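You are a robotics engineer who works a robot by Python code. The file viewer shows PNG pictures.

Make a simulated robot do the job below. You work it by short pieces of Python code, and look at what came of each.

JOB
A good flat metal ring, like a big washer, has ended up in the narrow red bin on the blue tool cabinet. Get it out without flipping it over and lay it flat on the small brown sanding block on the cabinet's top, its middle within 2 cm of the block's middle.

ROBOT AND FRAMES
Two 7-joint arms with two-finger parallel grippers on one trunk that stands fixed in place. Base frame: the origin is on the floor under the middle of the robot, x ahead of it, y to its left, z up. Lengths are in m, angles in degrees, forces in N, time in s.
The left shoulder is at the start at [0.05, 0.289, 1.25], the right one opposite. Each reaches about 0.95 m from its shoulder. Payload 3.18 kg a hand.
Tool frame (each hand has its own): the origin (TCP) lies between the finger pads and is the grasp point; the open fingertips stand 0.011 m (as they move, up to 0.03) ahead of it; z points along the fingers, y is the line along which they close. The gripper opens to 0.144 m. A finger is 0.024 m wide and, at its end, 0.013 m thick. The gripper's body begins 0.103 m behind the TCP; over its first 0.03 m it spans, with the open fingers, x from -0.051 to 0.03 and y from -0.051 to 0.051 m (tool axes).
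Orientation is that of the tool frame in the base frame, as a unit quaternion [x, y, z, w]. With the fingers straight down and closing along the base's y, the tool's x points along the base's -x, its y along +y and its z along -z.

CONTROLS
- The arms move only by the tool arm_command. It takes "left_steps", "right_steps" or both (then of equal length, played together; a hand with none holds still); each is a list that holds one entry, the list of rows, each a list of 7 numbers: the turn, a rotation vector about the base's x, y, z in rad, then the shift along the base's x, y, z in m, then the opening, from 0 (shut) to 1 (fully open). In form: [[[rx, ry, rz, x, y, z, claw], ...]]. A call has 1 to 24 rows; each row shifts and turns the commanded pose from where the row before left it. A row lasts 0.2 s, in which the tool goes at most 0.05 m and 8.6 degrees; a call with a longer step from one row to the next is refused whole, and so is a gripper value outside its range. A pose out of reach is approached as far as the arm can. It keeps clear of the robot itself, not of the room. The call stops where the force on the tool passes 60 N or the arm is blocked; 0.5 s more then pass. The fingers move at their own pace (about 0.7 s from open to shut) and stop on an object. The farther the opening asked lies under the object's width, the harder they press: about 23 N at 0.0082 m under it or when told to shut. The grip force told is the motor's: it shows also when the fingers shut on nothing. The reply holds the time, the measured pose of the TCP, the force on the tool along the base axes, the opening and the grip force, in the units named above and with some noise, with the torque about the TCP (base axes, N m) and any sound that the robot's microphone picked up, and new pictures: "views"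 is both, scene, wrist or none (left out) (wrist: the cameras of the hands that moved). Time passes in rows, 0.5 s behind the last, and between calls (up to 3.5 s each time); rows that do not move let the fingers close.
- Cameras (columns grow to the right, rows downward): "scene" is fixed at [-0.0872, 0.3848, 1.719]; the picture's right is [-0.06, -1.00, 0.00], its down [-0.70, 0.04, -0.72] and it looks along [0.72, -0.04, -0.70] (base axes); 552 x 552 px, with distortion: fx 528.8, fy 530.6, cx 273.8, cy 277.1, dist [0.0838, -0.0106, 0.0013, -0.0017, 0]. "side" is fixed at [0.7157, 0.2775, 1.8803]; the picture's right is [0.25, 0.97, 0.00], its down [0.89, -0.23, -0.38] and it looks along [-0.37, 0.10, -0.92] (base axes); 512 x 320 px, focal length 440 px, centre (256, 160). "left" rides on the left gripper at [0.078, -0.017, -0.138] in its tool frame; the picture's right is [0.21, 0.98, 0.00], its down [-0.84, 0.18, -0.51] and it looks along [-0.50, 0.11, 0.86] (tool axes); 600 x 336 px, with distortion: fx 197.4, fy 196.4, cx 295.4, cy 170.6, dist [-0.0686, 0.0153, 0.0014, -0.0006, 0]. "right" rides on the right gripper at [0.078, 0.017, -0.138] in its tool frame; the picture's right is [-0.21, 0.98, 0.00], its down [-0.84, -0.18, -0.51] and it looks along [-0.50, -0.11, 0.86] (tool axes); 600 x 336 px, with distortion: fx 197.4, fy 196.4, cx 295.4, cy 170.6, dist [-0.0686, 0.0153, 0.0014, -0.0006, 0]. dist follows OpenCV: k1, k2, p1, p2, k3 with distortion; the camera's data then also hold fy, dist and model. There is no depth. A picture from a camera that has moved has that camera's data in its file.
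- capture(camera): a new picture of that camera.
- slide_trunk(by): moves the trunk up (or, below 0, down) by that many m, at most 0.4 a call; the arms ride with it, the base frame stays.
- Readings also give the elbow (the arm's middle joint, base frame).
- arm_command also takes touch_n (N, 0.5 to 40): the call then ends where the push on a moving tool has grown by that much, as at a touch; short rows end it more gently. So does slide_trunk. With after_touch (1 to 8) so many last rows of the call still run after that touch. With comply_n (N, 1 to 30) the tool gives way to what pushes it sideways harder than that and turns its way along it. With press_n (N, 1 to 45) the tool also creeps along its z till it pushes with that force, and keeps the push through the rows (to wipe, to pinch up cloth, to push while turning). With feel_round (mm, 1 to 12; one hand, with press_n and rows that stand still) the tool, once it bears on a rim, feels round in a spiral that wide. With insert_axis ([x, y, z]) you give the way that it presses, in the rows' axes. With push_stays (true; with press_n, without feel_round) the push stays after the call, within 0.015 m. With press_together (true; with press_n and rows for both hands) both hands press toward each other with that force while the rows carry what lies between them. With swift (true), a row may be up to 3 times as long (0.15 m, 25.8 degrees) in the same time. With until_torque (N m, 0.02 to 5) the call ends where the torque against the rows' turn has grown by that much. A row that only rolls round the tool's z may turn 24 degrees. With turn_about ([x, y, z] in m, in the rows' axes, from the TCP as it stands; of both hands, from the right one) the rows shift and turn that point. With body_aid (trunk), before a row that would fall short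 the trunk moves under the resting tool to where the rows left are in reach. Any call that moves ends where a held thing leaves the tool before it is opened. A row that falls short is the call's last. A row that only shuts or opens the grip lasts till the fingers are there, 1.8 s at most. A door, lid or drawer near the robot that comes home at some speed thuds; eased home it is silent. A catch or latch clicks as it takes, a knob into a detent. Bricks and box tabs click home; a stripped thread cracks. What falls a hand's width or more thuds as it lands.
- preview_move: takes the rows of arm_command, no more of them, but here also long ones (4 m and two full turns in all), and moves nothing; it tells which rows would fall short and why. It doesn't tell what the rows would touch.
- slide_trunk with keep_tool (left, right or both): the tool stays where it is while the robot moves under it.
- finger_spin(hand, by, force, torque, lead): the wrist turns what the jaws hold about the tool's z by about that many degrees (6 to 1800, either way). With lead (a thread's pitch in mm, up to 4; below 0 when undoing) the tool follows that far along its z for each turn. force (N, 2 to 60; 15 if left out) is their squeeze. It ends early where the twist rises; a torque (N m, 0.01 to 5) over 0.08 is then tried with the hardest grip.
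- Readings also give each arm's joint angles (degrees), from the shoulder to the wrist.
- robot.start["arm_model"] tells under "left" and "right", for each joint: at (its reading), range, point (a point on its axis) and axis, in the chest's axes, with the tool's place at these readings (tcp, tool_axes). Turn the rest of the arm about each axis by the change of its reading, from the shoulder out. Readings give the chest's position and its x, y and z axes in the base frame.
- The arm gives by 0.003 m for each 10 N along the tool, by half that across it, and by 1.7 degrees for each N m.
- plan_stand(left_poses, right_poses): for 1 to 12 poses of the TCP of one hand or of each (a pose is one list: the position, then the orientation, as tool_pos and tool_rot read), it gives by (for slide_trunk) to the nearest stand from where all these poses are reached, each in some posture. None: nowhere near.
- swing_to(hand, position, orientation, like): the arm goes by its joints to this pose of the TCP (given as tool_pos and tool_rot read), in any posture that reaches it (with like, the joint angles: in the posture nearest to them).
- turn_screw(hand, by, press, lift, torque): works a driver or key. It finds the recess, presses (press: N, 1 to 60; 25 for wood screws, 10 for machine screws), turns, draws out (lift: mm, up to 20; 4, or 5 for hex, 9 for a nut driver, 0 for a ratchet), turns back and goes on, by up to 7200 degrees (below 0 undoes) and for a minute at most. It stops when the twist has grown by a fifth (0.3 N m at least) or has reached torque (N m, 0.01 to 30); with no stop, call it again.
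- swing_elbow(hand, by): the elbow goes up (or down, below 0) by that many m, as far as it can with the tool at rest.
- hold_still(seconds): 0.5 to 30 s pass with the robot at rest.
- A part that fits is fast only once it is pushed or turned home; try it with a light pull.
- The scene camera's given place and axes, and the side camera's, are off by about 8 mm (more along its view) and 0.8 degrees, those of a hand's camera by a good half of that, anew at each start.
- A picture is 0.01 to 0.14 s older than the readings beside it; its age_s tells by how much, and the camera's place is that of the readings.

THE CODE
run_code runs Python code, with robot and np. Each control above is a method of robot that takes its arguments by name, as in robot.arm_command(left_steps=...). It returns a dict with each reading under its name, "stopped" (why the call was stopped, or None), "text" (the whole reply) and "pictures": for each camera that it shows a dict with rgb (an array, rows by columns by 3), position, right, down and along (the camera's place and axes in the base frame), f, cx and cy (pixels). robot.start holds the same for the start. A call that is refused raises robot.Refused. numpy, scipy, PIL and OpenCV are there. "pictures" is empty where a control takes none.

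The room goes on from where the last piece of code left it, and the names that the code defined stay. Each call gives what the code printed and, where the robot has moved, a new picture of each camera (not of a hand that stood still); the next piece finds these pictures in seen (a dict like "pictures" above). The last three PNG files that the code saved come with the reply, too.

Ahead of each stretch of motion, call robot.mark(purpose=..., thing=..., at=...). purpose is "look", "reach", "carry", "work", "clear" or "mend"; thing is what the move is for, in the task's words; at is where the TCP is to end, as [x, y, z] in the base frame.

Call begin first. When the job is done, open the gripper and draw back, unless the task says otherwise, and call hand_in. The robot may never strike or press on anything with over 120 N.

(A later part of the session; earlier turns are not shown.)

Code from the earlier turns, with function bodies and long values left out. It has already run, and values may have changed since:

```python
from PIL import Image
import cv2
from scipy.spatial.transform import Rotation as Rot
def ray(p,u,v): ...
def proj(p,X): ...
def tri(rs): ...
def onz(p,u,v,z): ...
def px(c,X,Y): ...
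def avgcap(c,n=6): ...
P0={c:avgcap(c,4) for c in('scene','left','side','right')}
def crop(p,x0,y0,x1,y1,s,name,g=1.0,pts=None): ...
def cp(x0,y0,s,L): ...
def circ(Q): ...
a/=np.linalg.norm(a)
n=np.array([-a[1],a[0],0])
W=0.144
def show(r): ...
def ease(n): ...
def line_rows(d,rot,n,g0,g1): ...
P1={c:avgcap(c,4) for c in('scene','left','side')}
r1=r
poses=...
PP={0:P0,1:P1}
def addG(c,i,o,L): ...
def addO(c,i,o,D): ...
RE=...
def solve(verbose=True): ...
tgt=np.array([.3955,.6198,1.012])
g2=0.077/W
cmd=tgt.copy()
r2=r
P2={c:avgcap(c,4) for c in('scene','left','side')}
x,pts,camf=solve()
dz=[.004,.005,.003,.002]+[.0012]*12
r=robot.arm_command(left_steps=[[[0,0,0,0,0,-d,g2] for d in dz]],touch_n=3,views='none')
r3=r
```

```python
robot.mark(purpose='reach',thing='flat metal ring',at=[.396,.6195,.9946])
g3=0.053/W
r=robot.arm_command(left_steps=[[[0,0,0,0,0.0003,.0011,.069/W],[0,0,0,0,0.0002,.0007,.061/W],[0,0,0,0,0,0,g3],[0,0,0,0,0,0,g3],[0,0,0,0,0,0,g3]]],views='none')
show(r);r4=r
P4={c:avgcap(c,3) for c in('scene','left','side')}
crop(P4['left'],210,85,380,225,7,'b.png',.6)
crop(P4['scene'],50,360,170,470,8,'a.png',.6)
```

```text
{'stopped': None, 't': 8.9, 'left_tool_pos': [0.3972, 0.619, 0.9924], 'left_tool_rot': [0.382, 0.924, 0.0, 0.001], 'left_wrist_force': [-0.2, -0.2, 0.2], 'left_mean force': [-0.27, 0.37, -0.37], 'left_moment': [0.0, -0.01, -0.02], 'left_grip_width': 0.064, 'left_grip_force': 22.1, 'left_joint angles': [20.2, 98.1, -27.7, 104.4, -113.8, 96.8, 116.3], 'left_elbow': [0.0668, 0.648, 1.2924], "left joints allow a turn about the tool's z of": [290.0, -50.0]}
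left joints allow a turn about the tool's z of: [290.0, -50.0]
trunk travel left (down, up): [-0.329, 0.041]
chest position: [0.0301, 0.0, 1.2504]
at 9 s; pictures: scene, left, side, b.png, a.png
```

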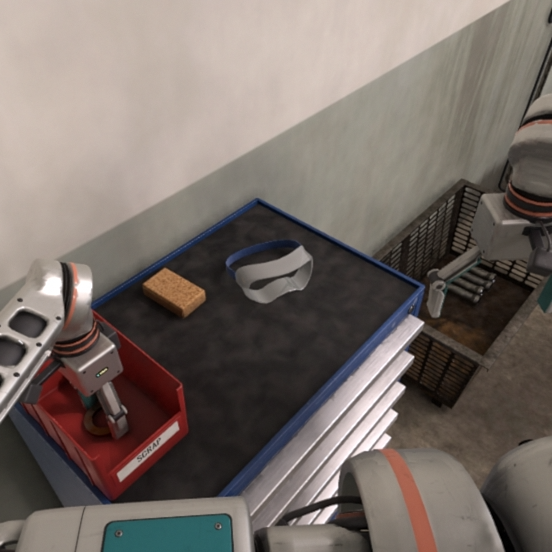

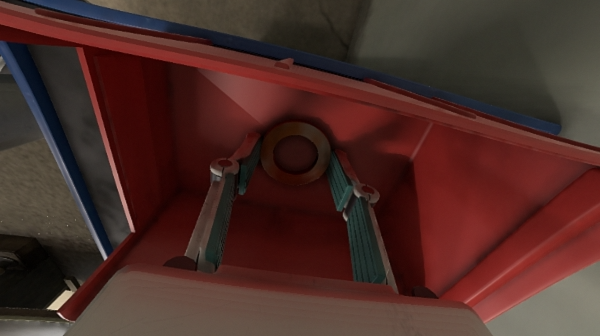

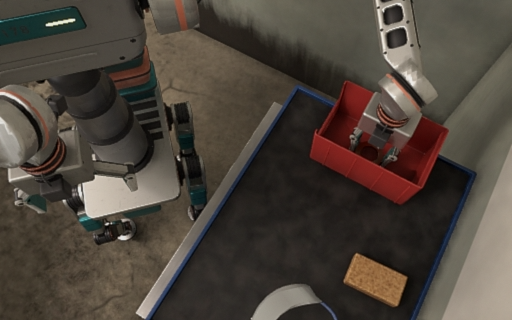

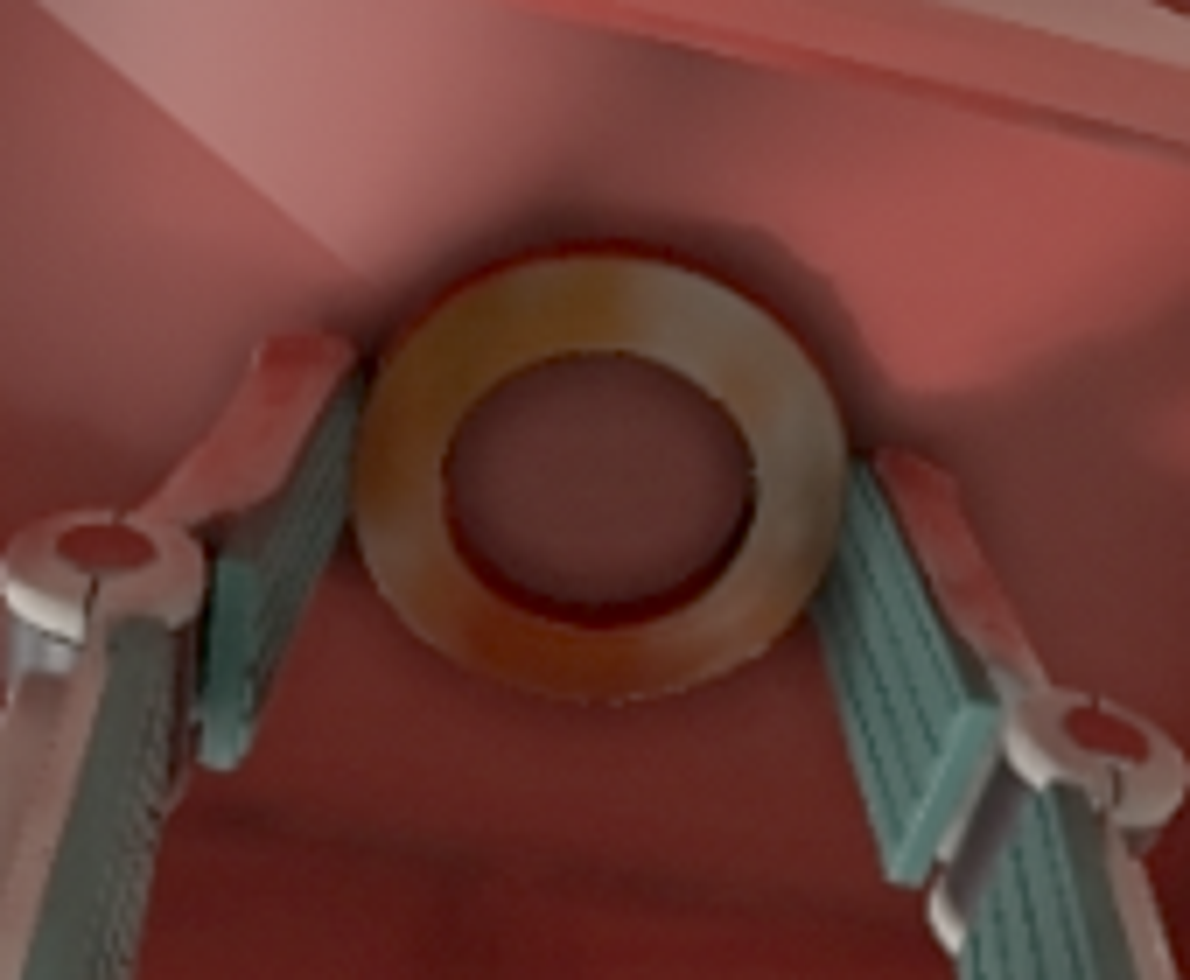

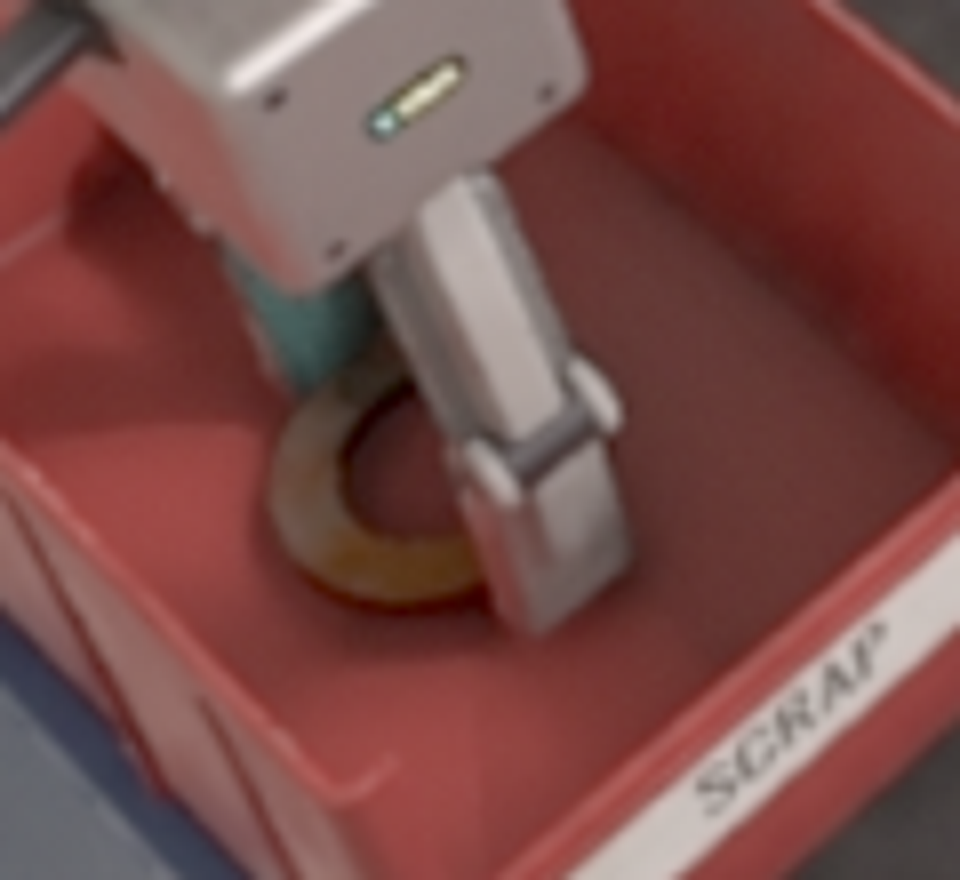

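```python
ringc=x[23:26]
for i,L in [(1,[(725,3),(700,75),(681,128)]),(2,[(368*2,3),(347*2,62*2)]),(0,[(855,80),(790,130)])]:
    for q in L:
        X=onz(camf(x,'left',i),q[0]/2,q[1]/2,0);print(i,X.round(3),round((X-ringc)@a,3),round((X-ringc)@n,3))
M=robot.start['arm_model']['left'];ch=np.array(robot.start['chest position'])
def fk(q):
    Rm=np.eye(3);t=np.zeros(3);out=[]
    for j in range(7):
        p=np.array(M['point'][j]);ax=np.array(M['axis'][j]);ax=ax/np.linalg.norm(ax)
        out.append((Rm@p+t+ch,Rm@ax))
        Rj=Rot.from_rotvec(ax*np.radians(q[j]-M['at'][j])).as_matrix()
        t=t+Rm@(p-Rj@p);Rm=Rm@Rj
    return Rm@np.array(M['tcp'])+t+ch,Rm@np.array(M['tool_axes']).T,out
q2=np.array(r2['left_joint angles']);p_,R_,o2=fk(q2);print(p_,o2[5])
blk=np.mean([pts[k] for k in('b1','b2','b3','b4')],0);print(blk)
def ikpath(q,way):
    q=np.array(q,float);R0=fk(q)[1]
    for w in way:
        p0=fk(q)[0]
        for s in np.linspace(0,1,15)[1:]:
            g=p0+(w-p0)*s
            for it in range(3):
                p,Rm,o=fk(q)
                J=np.array([np.r_[np.cross(ax,p-pt),ax] for pt,ax in o]).T
                q+=np.degrees(np.linalg.pinv(J)@np.r_[g-p,Rot.from_matrix(R0@Rm.T).as_rotvec()])
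    return q
qb=ikpath(r4['left_joint angles'],[np.array([.396,.62,1.14]),np.r_[blk[:2],1.14],np.r_[blk[:2],1.017]]);ob=fk(qb)[2];print(qb.round(1),ob[3][0],ob[5],ob[5][1]@a,o2[5][1]@a)
def cyl(o,h,rad):
    pt,ax=o;u=np.cross(ax,[0,0,1]);u/=np.linalg.norm(u);v=np.cross(ax,u)
    return np.array([pt+ax*h+rad*(np.cos(t)*u+np.sin(t)*v) for t in np.linspace(0,2*np.pi,40)])
Q=np.r_[cyl(o2[5],.07,.04),cyl(o2[5],0,.046)]
crop(P2['side'],350,20,470,150,7,'a.png',.8,proj(camf(x,'side',2),Q))
crop(P2['scene'],0,225,130,355,7,'b.png',.8,proj(camf(x,'scene',2),Q))
print(((np.r_[cyl(ob[5],.07,.04),cyl(ob[5],0,.046)]-ringc)@a).max())
```

```text
1 [0.298 1.086 0.   ] 0.258 0.401
1 [0.409 0.962 0.   ] 0.249 0.233
1 [0.5   0.857 0.   ] 0.241 0.095
2 [0.313 1.07  0.   ] 0.257 0.378
2 [0.494 0.872 0.   ] 0.247 0.11
0 [0.067 1.282 0.   ] 0.232 0.702
0 [0.244 1.147 0.   ] 0.263 0.481
[0.39552986 0.6185825  1.01275663] (array([0.39486308, 0.61950443, 1.26375424]), array([-0.29793238,  0.81533524,  0.49645216]))
[0.65880548 0.5344379  0.98925434]
[-68.2 139.3  41.4  52.6 -81.6  89.2 109. ] [0.32763935 0.51012235 1.33624521] (array([0.65715823, 0.53464164, 1.2679947 ]), array([-0.38371163,  0.77823458,  0.49710796])) 0.2750115919436185 0.3620654971093685
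0.18266134222908254
at 9 s; pictures: a.png, b.png
```

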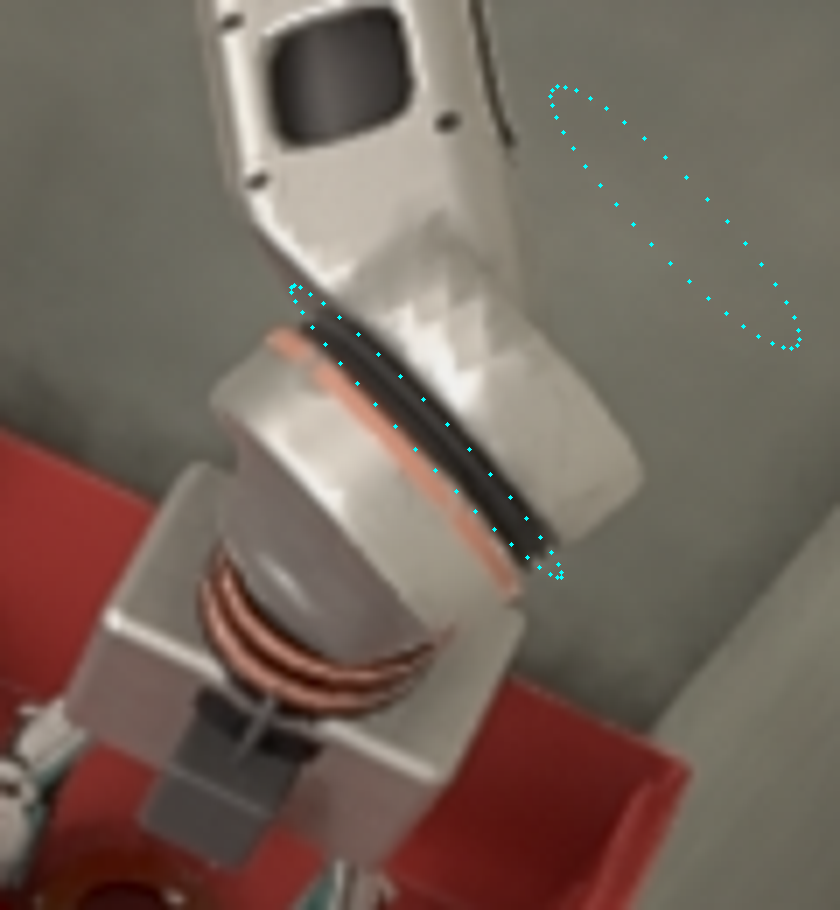

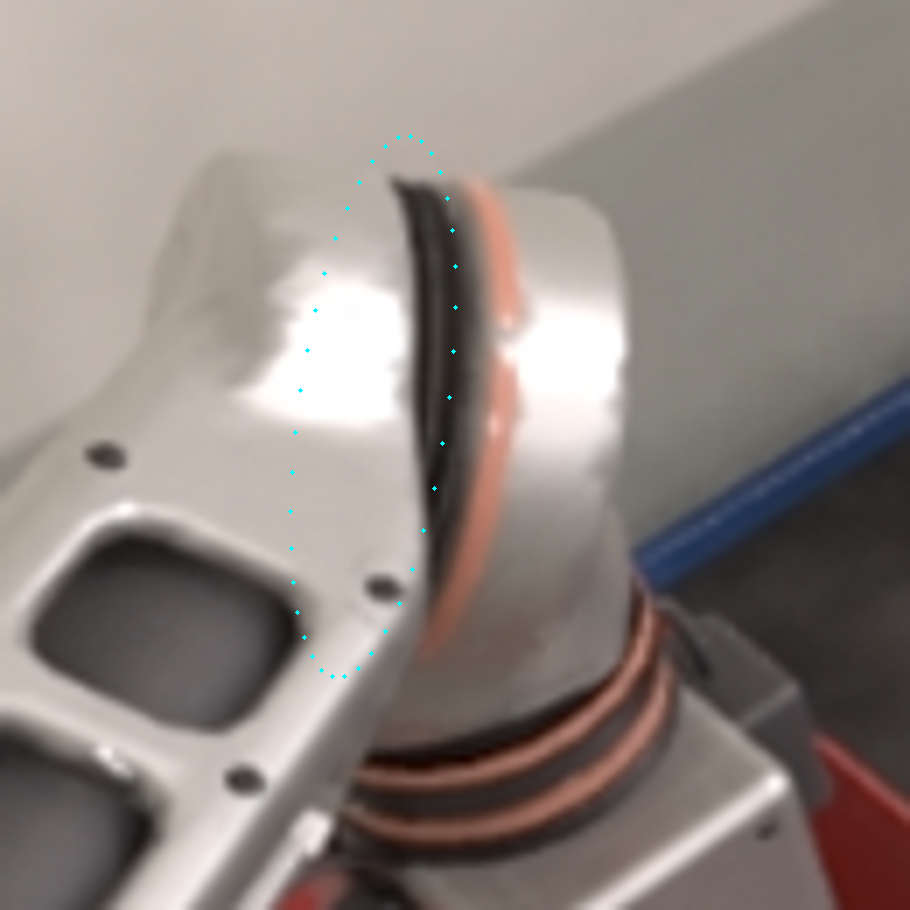

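```python
def sm(t,t0,t1):
    s=np.clip((t-t0)/(t1-t0),0,1);return 3*s*s-2*s**3
p0=np.array([.3960,.6198,.9935]);pe=np.array([.6585,.5342,1.036]);top=1.150
t=np.arange(0,23)
path=np.array([np.r_[p0[:2]+(pe[:2]-p0[:2])*sm(k,7,20),p0[2]+(top-p0[2])*sm(k,0,10)+(pe[2]-top)*sm(k,14,22)] for k in t])
for p in path[6:17]: print(round((p-ringc)@n,3),round(p[2]-.029-1.085,3))
rows=[[0,0,0,*map(float,d),g3] for d in np.diff(path,axis=0)]
pv=robot.preview_move(left_steps=[rows])['text'];print(pv)
if 'every row is in reach' in pv:
    robot.mark(purpose='carry',thing='flat metal ring',at=[.6585,.5342,1.017])
    r=robot.arm_command(left_steps=[rows],views='none');show(r);r5=r
    P5={c:avgcap(c,4) for c in('scene','left','side')}
    crop(P5['left'],210,85,380,225,7,'b.png',.8)
    crop(P5['scene'],115,220,235,330,8,'a.png',.8)
    crop(P5['side'],315,200,445,320,8,'c.png',.8)
```

```text
-0.0 -0.019
-0.0 0.002
-0.004 0.02
-0.016 0.032
-0.033 0.036
-0.056 0.036
-0.081 0.036
-0.109 0.036
-0.137 0.036
-0.165 0.031
-0.19 0.018
every row is in reach
{'stopped': 'stopped in row 17 (left hand): the held thing left the tool; the commanded pose is now the measured one', 't': 12.8, 'left_tool_pos': [0.6145, 0.5494, 1.1237], 'left_tool_rot': [0.383, 0.924, -0.002, -0.001], 'left_wrist_force': [0.3, -0.3, 1.1], 'left_moment': [0.04, -0.02, -0.01], 'left_grip_width': 0.0535, 'left_grip_force': 0.1, 'left_joint angles': [-51.6, 135.7, 35.0, 61.0, -84.7, 99.6, 105.6], 'left_elbow': [0.2771, 0.5287, 1.3977], "left joints allow a turn about the tool's z of": [270.0, -70.0]}
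left joints allow a turn about the tool's z of: [270.0, -70.0]
trunk travel left (down, up): [-0.329, 0.041]
chest position: [0.0298, 0.0001, 1.2505]
heard: thud
stopped in row 17 (left hand): the held thing left the tool; the commanded pose is now the measured one
at 13 s; pictures: scene, left, side, b.png, a.png, c.png
```

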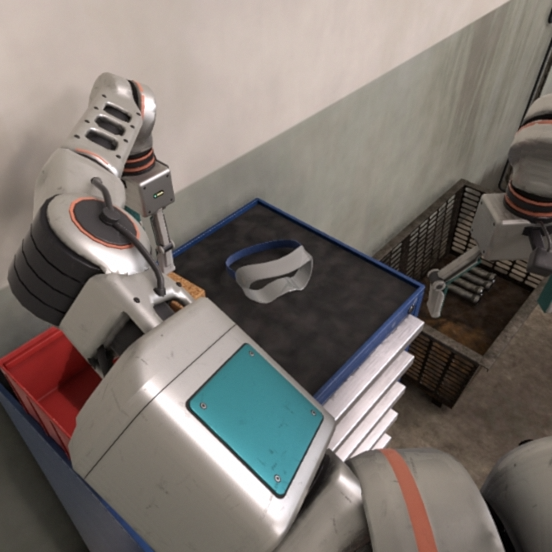

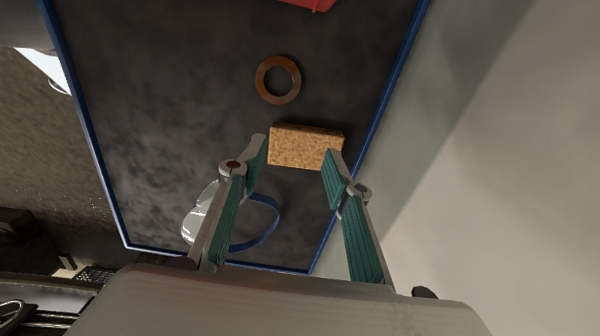

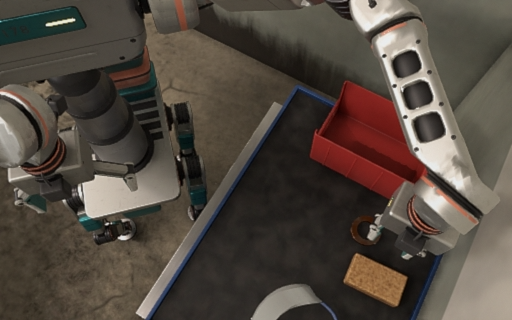

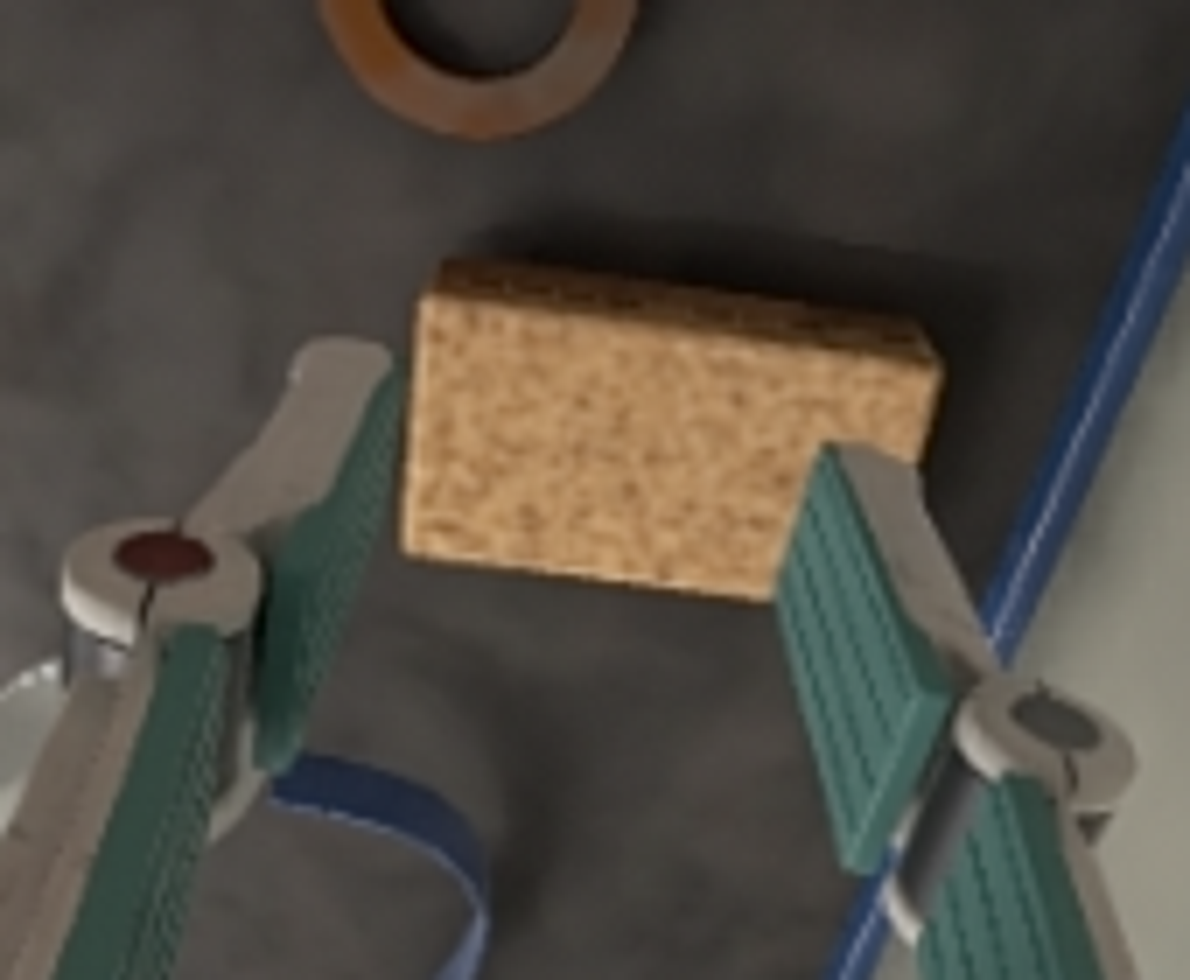

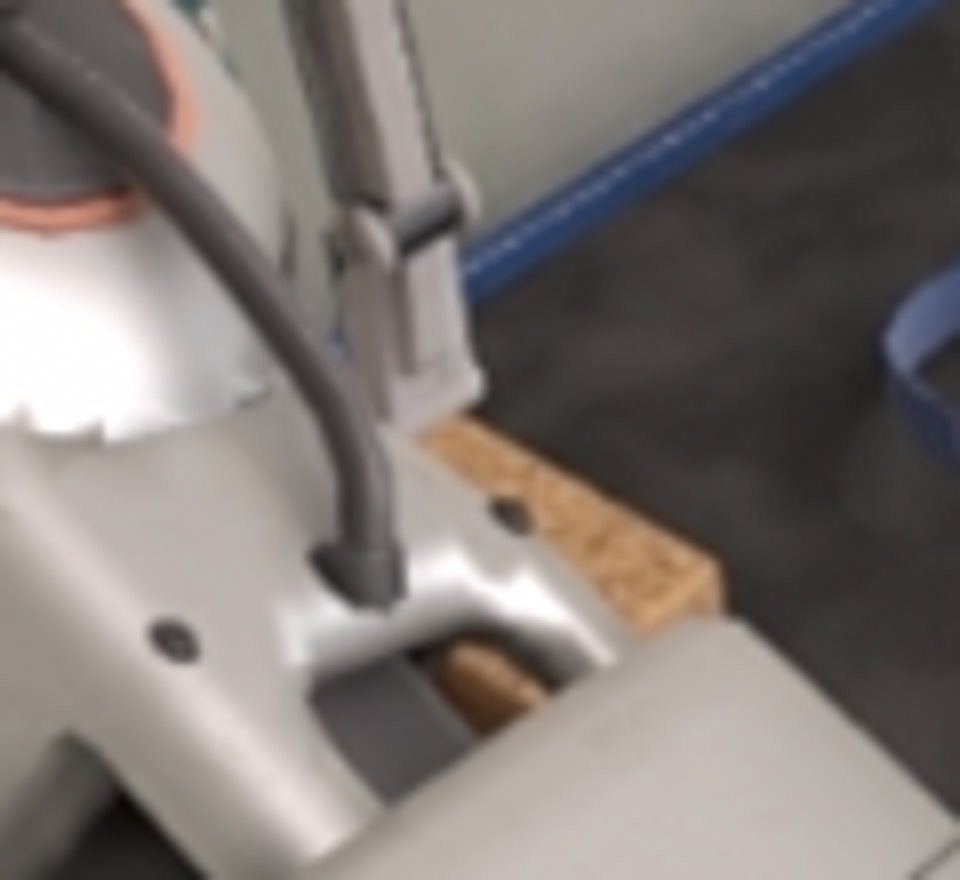

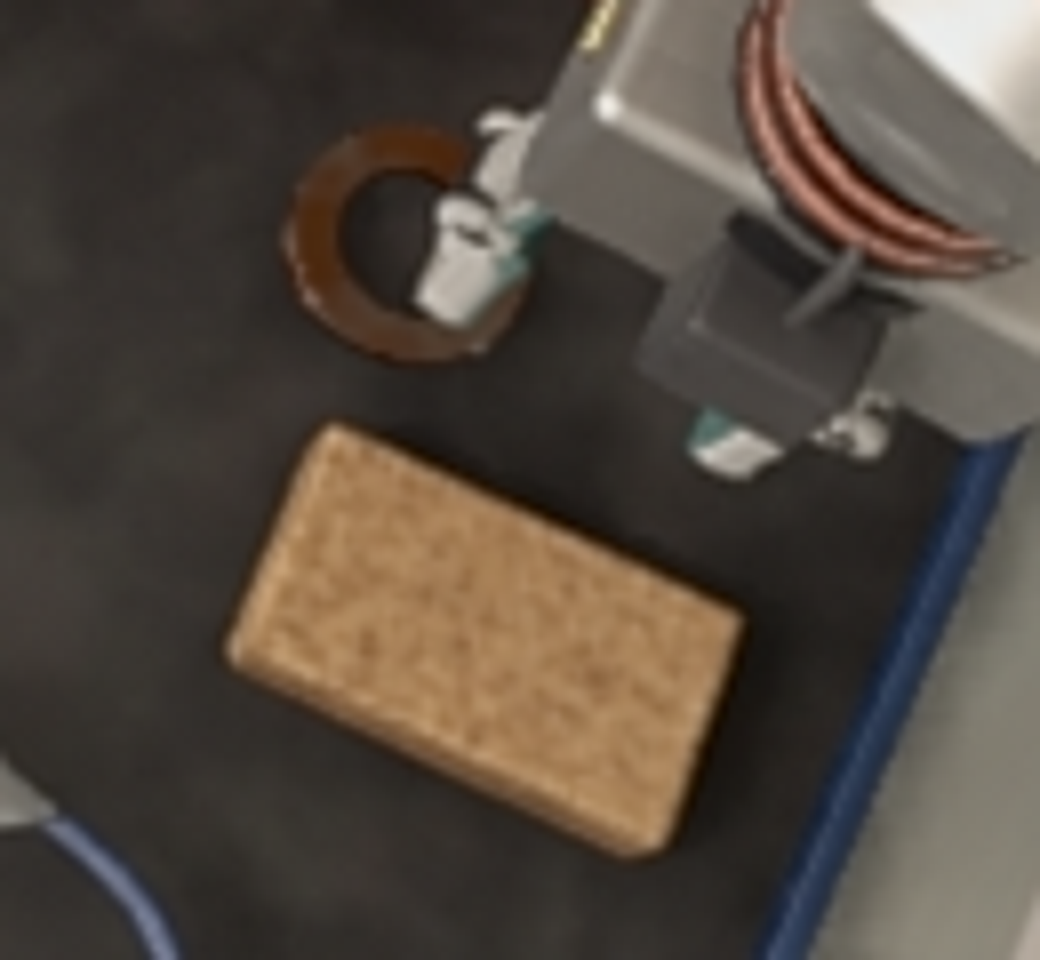

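```python
P5={c:avgcap(c,10) for c in('scene','left','side')}
PP[3]=P5;poses[3]=(np.array(r5['left_tool_pos']),Rot.from_quat(r5['left_tool_rot']),.0535)
crop(P5['left'],245,47,312,114,14,'a.png',.6)
crop(P1['left'],262,86,327,151,14,'b.png',.6)
PR=avgcap('right',6)
crop(PR,440,60,600,230,6,'c.png',.7)
```

```text
at 13 s; pictures: a.png, b.png, c.png
```

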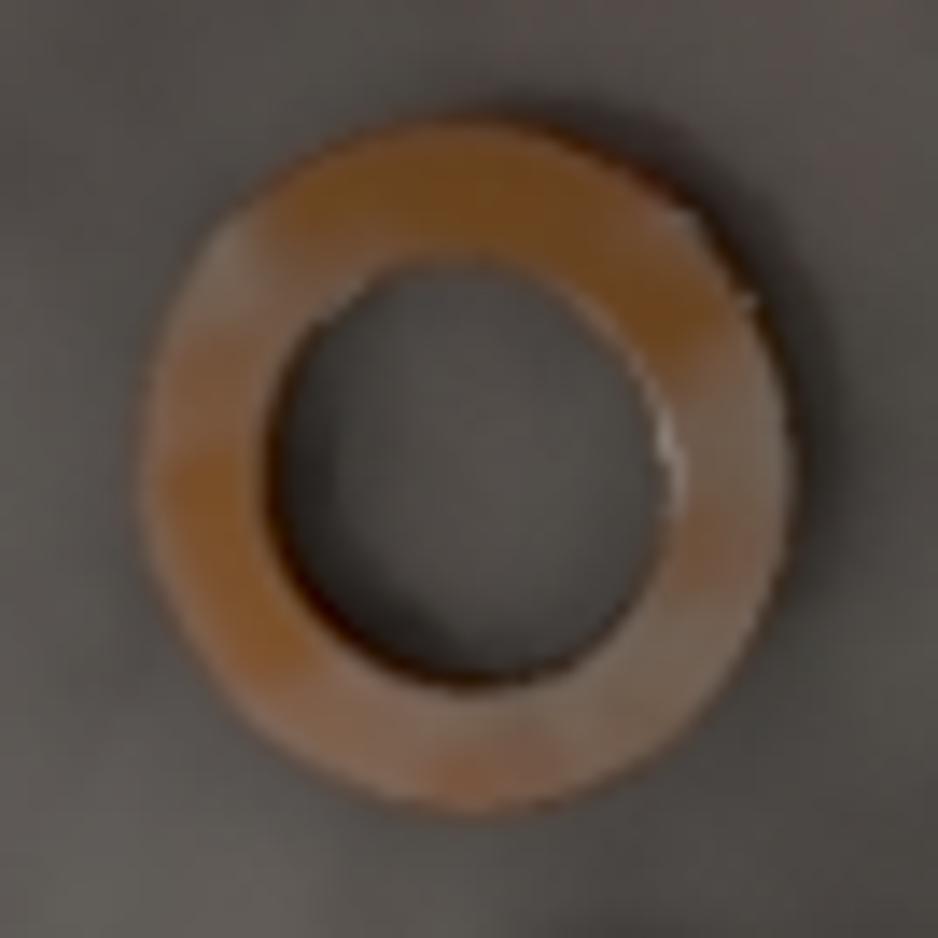

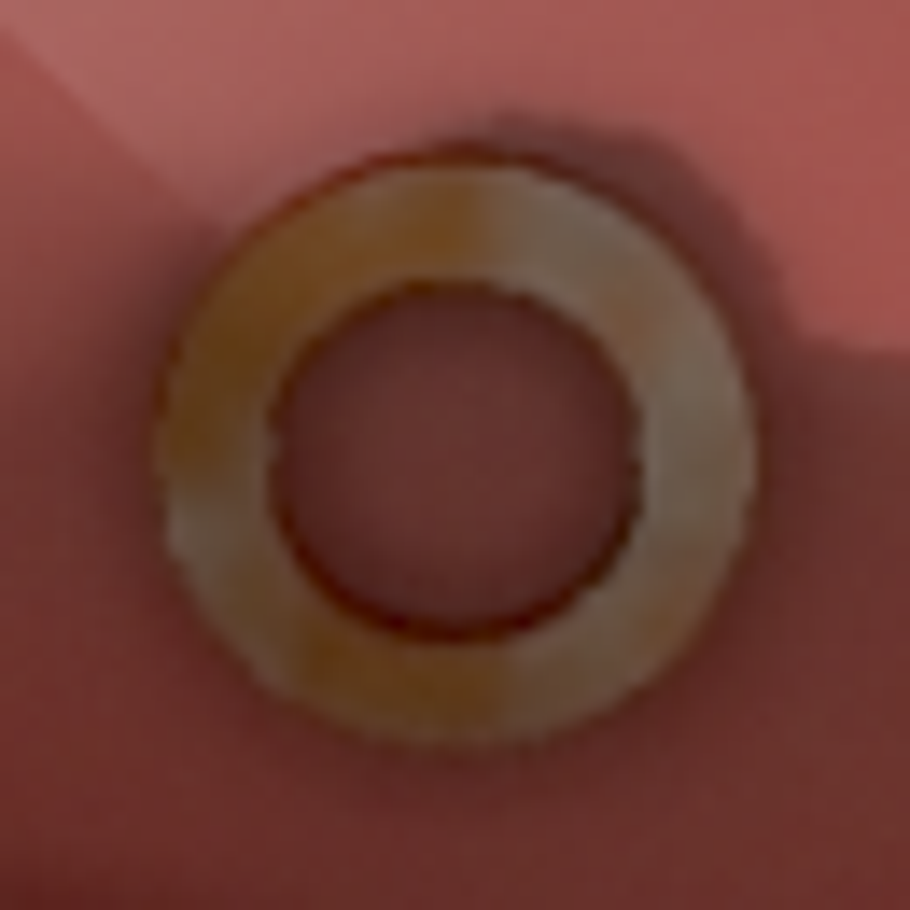

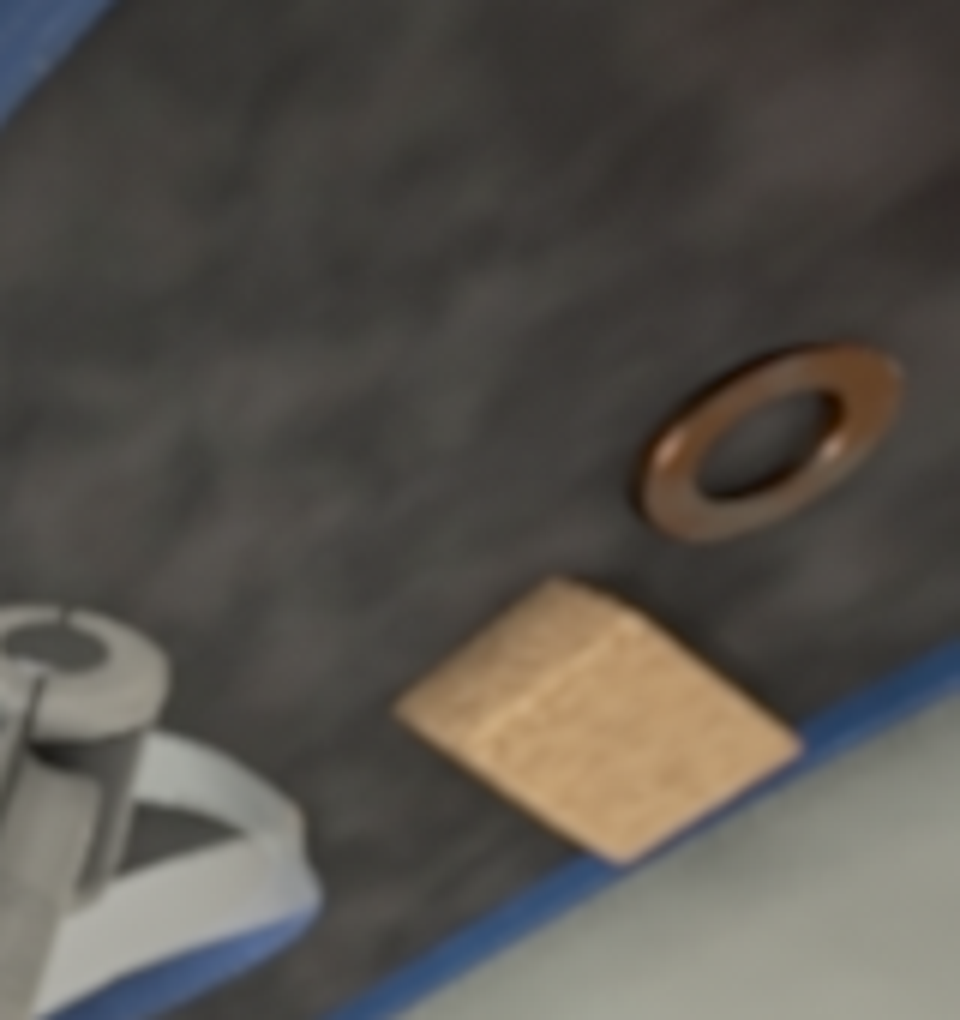

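```python
from scipy.ndimage import map_coordinates
PP[4]=P4;poses4=(np.array(r4['left_tool_pos']),Rot.from_quat(r4['left_tool_rot']))
c3=camf(x,'left',3);c4=camf(x,'left',4);c2=camf(x,'left',2)
e3=cp(245,47,14,[(460,122),(600,155),(705,235),(770,350),(790,480),(755,630),(640,765),(480,815),(300,760),(180,630),(138,470),(170,310),(250,200),(350,140)])
for z in(.962,.965,.968,.971): print(z,circ([onz(c3,*q,z) for q in e3]),circ([onz(camf(x,'side',3),*q,z) for q in cp(315,200,8,[(400,122),(330,150),(285,235),(315,315),(420,365),(490,348)])]))
def polar(c,cen,z):
    th=np.radians(np.arange(0,360,3));out=[]
    for rad in(.023,.026,.029):
        uv=proj(c,np.c_[cen[0]+rad*np.cos(th),cen[1]+rad*np.sin(th),np.full(len(th),z)])
        v=[map_coordinates(c['rgb'][...,k],[uv[:,1],uv[:,0]],order=1) for k in range(3)]
        out.append(v[2]/(v[1]+1))
    o=np.array(out);return (o-o.mean())/o.std()
cen=circ([onz(c3,*q,.967) for q in e3])[0]
A_=polar(c2,ringc,ringc[2]);B_=polar(c3,cen,.967)
print('same side',max((A_*np.roll(B_,k,1)).mean() for k in range(120)),'mirrored',max((A_*np.roll(B_[:,::-1],k,1)).mean() for k in range(120)))
def intool(c,pose,uv,xx):
    o,d=ray(c,*uv);o=pose[1].inv().apply(o-pose[0]);d=pose[1].inv().apply(d);return (o+d*(xx-o[0])/d[0]).round(4)
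for nm,K,Tp in[('free .0535',[(163,556),(1055,721)],[(402,364),(823,446)]),('grip .064',[(106,545),(1105,733)],[(365,360),(853,458)])]:
    print(nm,[intool(c3,poses[3],q,.0134) for q in cp(210,85,7,K)],[intool(c3,poses[3],q,.0114) for q in cp(210,85,7,Tp)])
print(fk(r2['left_joint angles'])[0],fk(r3['left_joint angles'])[0],fk(r4['left_joint angles'])[0])
for k,q in zip(('b3','b2','b4'),cp(210,85,7,[(422,295),(943,365),(404,554)])): print(k,onz(c3,*q,.9893).round(4),pts[k].round(4))
crop(P4['left'],235,115,285,195,12,'a.png',.5)
crop(P4['left'],310,135,365,215,12,'b.png',.5)
```

```text
0.962 (array([0.5624, 0.5537]), np.float64(0.0649), np.float64(0.0002)) (array([0.5584, 0.5572]), np.float64(0.0655), np.float64(0.0005))
0.965 (array([0.5622, 0.5541]), np.float64(0.0642), np.float64(0.0002)) (array([0.5589, 0.5563]), np.float64(0.0653), np.float64(0.0005))
0.968 (array([0.5621, 0.5544]), np.float64(0.0636), np.float64(0.0002)) (array([0.5594, 0.5554]), np.float64(0.0651), np.float64(0.0005))
0.971 (array([0.562 , 0.5548]), np.float64(0.0629), np.float64(0.0002)) (array([0.5599, 0.5544]), np.float64(0.0648), np.float64(0.0005))
same side 0.9381668301990924 mirrored 0.7292330487846204
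free .0535 [array([ 0.0134, -0.0401, -0.0336]), array([ 0.0134,  0.0393, -0.0338])] [array([ 0.0114, -0.0266,  0.0231]), array([0.0114, 0.0265, 0.0242])]
grip .064 [array([ 0.0134, -0.0448, -0.0335]), array([ 0.0134,  0.044 , -0.0343])] [array([ 0.0114, -0.0309,  0.0221]), array([0.0114, 0.0301, 0.0223])]
[0.39552986 0.6185825  1.01275663] [0.39594813 0.61960327 0.99240774] [0.39743171 0.61986869 0.99443376]
b3 [0.6044 0.5133 0.9893] [0.6005 0.5127 0.9891]
b2 [0.6743 0.595  0.9893] [0.6718 0.595  0.9888]
b4 [0.6504 0.4745 0.9893] [0.6461 0.4742 0.9896]
at 13 s; pictures: a.png, b.png
```

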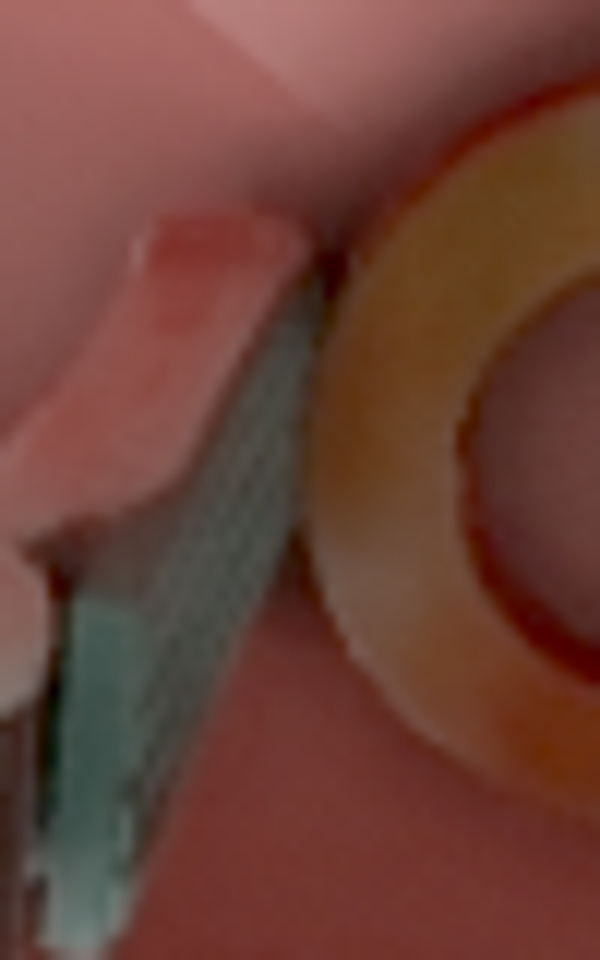

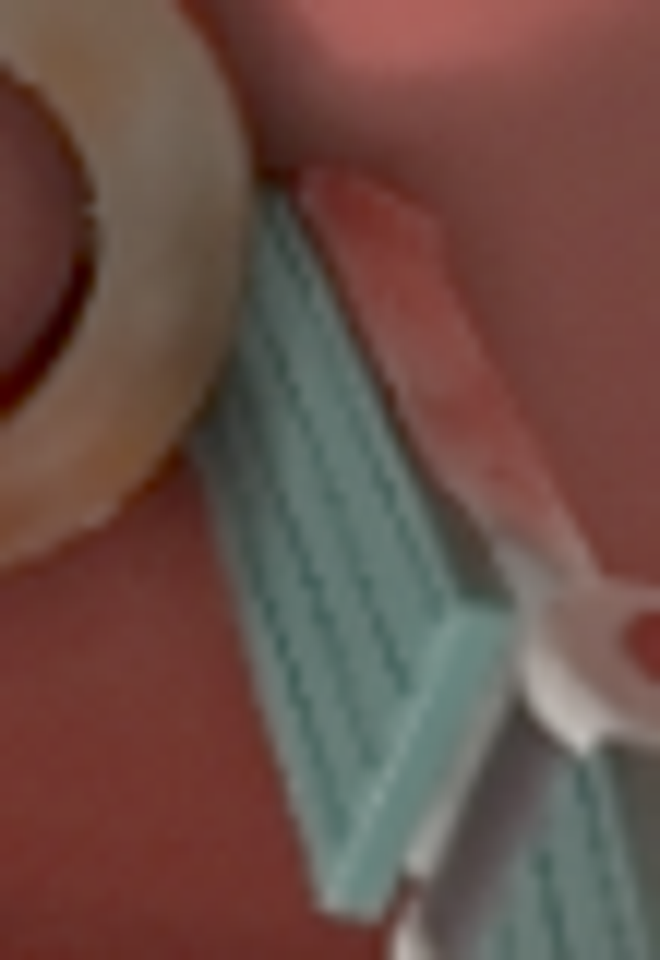

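```python
tiles=[]
LL=[(P0,.1438,(137,166),(436,218)),(P1,.0815,(209,161),(381,193)),(P2,.0772,(213,161),(377,192)),(P4,.0635,(225,162),(367,189)),(P5,.0532,(233,164),(360,188))]
for j in(2,3):
    row=[]
    for e in LL:
        u,v=e[j];im=(255*(e[0]['left']['rgb'][v-10:v+10,u-12:u+12]/255)**.7).astype(np.uint8)
        row.append(np.array(Image.fromarray(im).resize((288,240),Image.BICUBIC)))
    tiles.append(np.hstack(row))
Image.fromarray(np.vstack(tiles)).save('a.png')
from scipy.ndimage import label,center_of_mass
for e in LL:
    o=[]
    for j in(2,3):
        u,v=e[j];g_=cv2.resize(e[0]['left']['rgb'][v-10:v+10,u-14:u+14,1].astype(np.float32),None,fx=8,fy=8,interpolation=cv2.INTER_CUBIC)
        dark=g_[76:84,108:116].mean();m=(g_<dark+16).astype(np.uint8)
        m=cv2.morphologyEx(m,cv2.MORPH_OPEN,cv2.getStructuringElement(cv2.MORPH_ELLIPSE,(19,19)))
        lb,_=label(m);cy_,cx_=center_of_mass(lb==lb[80,112])
        o.append(intool(c3,poses[3],(u-14+(cx_+.5)/8-.5,v-10+(cy_+.5)/8-.5),.0134))
    print(e[1],o)
```

```text
0.1438 [array([ 0.0134, -0.0832, -0.0516]), array([ 0.0134,  0.0826, -0.0524])]
0.0815 [array([ 0.0134, -0.0532, -0.0356]), array([ 0.0134,  0.0525, -0.0361])]
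0.0772 [array([ 0.0134, -0.0513, -0.0351]), array([ 0.0134,  0.0505, -0.0354])]
0.0635 [array([ 0.0134, -0.0448, -0.0339]), array([ 0.0134,  0.044 , -0.0343])]
0.0532 [array([ 0.0134, -0.0401, -0.0336]), array([ 0.0134,  0.0392, -0.034 ])]
at 13 s; pictures: a.png
```

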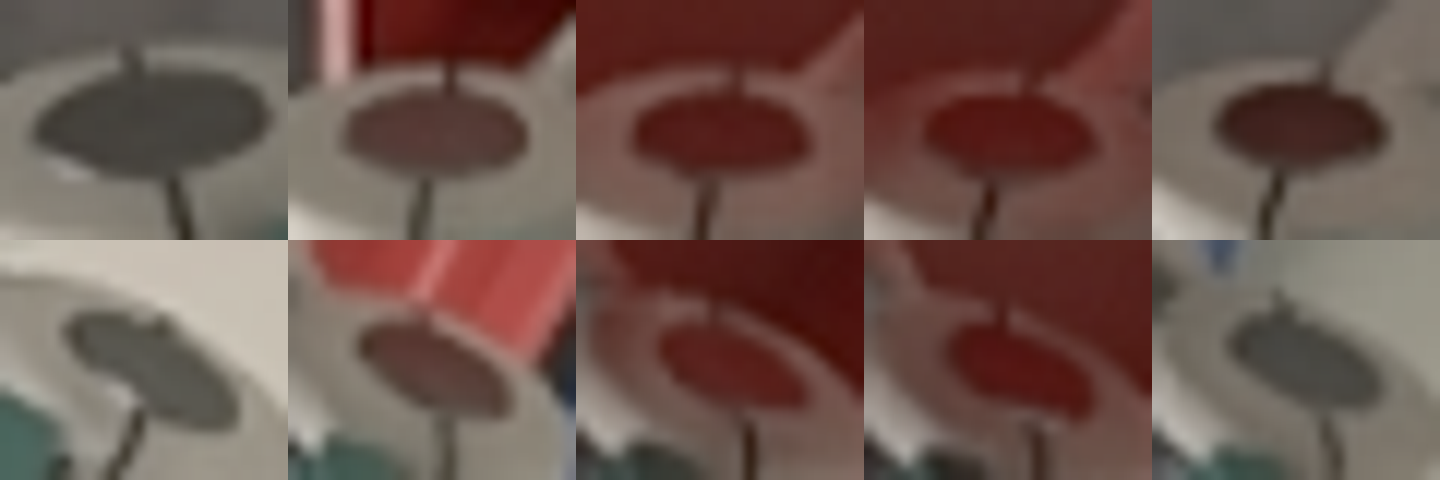

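```python
def meanpose(k=8):
    rs=[robot.capture(camera='side') for i in range(k)]
    return np.mean([q['left_tool_pos'] for q in rs],0),Rot.from_quat([q['left_tool_rot'] for q in rs]).mean(),np.mean([q['left_grip_width'] for q in rs]),np.mean([q['left_wrist_force'] for q in rs],0)
pm,Rm_,wm,fm=meanpose()
Rgoal=Rot.from_rotvec([0,0,np.radians(-45)])*Rot.from_quat([0,1,0,0])
dr=(Rgoal*Rm_.inv()).as_rotvec();print(pm,np.degrees(dr),wm,fm)
tgt=np.array([.5610,.5543,1.008])
robot.mark(purpose='mend',thing='flat metal ring',at=[.561,.5543,.990])
rows=line_rows(tgt-pm,dr,8,g2,g2)
r=robot.arm_command(left_steps=[rows],views='none');show(r);r6=r
P6={c:avgcap(c,6) for c in('left','side')};PP[6]=P6
pose6=meanpose();print(pose6[0],np.degrees((Rgoal*pose6[1].inv()).as_rotvec()),pose6[2:])
crop(P6['left'],210,85,380,225,7,'b.png',.7)
crop(P6['side'],315,170,445,320,7,'c.png',.8)
```

```text
Traceback (most recent call last):
  File "code20", line 5, in <module>
    pm,Rm_,wm,fm=meanpose()
                 ~~~~~~~~^^
  File "code20", line 4, in meanpose
    return np.mean([q['left_tool_pos'] for q in rs],0),Rot.from_quat([q['left_tool_rot'] for q in rs]).mean(),np.mean([q['left_grip_width'] for q in rs]),np.mean([q['left_wrist_force'] for q in rs],0)
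                    ~^^^^^^^^^^^^^^^^^
KeyError: 'left_tool_pos'
at 13 s; pictures: none, as the robot has not moved
```

```python
Rgoal=Rot.from_rotvec([0,0,np.radians(-45)])*Rot.from_quat([0,1,0,0])
def camR(p): return Rot.from_matrix(np.array([p['right'],p['down'],p['along']]).T)
Rmount=poses[0][1].inv()*camR(P0['left']);tmount=poses[0][1].inv().apply(P0['left']['position']-poses[0][0])
def toolfromcam(p):
    R_=camR(p)*Rmount.inv();return p['position']-R_.apply(tmount),R_
def rep(r,p):
    t_,R_=toolfromcam(p);f=fk(r['left_joint angles'])
    for nm,tt,RR in[('cam',t_,R_),('read',np.array(r['left_tool_pos']),Rot.from_quat(r['left_tool_rot'])),('fk',f[0],Rot.from_matrix(f[1]))]:
        print(nm,tt.round(4),np.degrees((Rgoal*RR.inv()).as_rotvec()).round(2))
for r_,p_ in[(r1,P1),(r2,P2),(r4,P4),(r5,P5)]: rep(r_,p_['left']);print()
print([robot.capture(camera='left')['pictures']['left']['position'] for i in range(3)])
```

```text
cam [0.394  0.623  1.1243] [0.28 0.14 0.01]
read [0.3931 0.6237 1.1245] [0.09 0.21 0.03]
fk [0.3939 0.6235 1.1254] [ 0.22  0.23 -0.11]

cam [0.3956 0.62   1.0138] [ 0.2   0.05 -0.07]
read [0.3964 0.6198 1.0119] [ 0.15  0.06 -0.08]
fk [0.3955 0.6186 1.0128] [ 0.22  0.13 -0.04]

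cam [0.3971 0.621  0.9936] [ 0.06  0.27 -0.03]
read [0.3972 0.619  0.9924] [ 0.04  0.11 -0.08]
fk [0.3974 0.6199 0.9944] [ 0.05  0.36 -0.03]

cam [0.6164 0.5482 1.1232] [ 0.1  -0.07  0.04]
read [0.6145 0.5494 1.1237] [ 0.17 -0.19  0.03]
fk [0.6152 0.5477 1.1238] [ 0.17 -0.19 -0.06]

[array([0.5497, 0.5908, 1.2621]), array([0.5497, 0.5908, 1.2621]), array([0.5497, 0.5908, 1.2621])]
at 13 s; pictures: none, as the robot has not moved
```

```python
pm=np.array([.6153,.5484,1.1236]);dr=np.radians([.15,-.16,0])
tgt=np.array([.5605,.5543,1.008])
robot.mark(purpose='mend',thing='flat metal ring',at=[.5605,.5543,.990])
r=robot.arm_command(left_steps=[line_rows(tgt-pm,dr,8,g2,g2)],views='none');show(r);r6=r
P6={c:avgcap(c,6) for c in('left','side')};PP[6]=P6
rep(r6,P6['left'])
crop(P6['left'],210,85,380,225,7,'b.png',.7)
crop(P6['side'],315,170,445,320,7,'c.png',.8)
crop(avgcap('right',6),500,70,600,190,9,'a.png',.7)
```

```text
{'stopped': None, 't': 15.2, 'left_tool_pos': [0.5616, 0.5534, 1.0066], 'left_tool_rot': [0.383, 0.924, -0.002, -0.001], 'left_wrist_force': [0.0, 0.7, -0.2], 'left_moment': [0.0, -0.04, -0.02], 'left_grip_width': 0.0767, 'left_grip_force': 0.1, 'left_joint angles': [-53.5, 123.8, 33.5, 80.3, -89.3, 83.6, 120.8], 'left_elbow': [0.241, 0.5804, 1.3582], "left joints allow a turn about the tool's z of": [290.0, -50.0]}
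left joints allow a turn about the tool's z of: [290.0, -50.0]
trunk travel left (down, up): [-0.329, 0.041]
chest position: [0.0301, 0.0001, 1.2504]
cam [0.561  0.5548 1.0061] [ 0.08 -0.21 -0.01]
read [0.5616 0.5534 1.0066] [ 0.17 -0.19  0.03]
fk [0.5602 0.5537 1.0067] [ 0.09 -0.16  0.01]
at 15 s; pictures: scene, left, side, b.png, c.png, a.png
```

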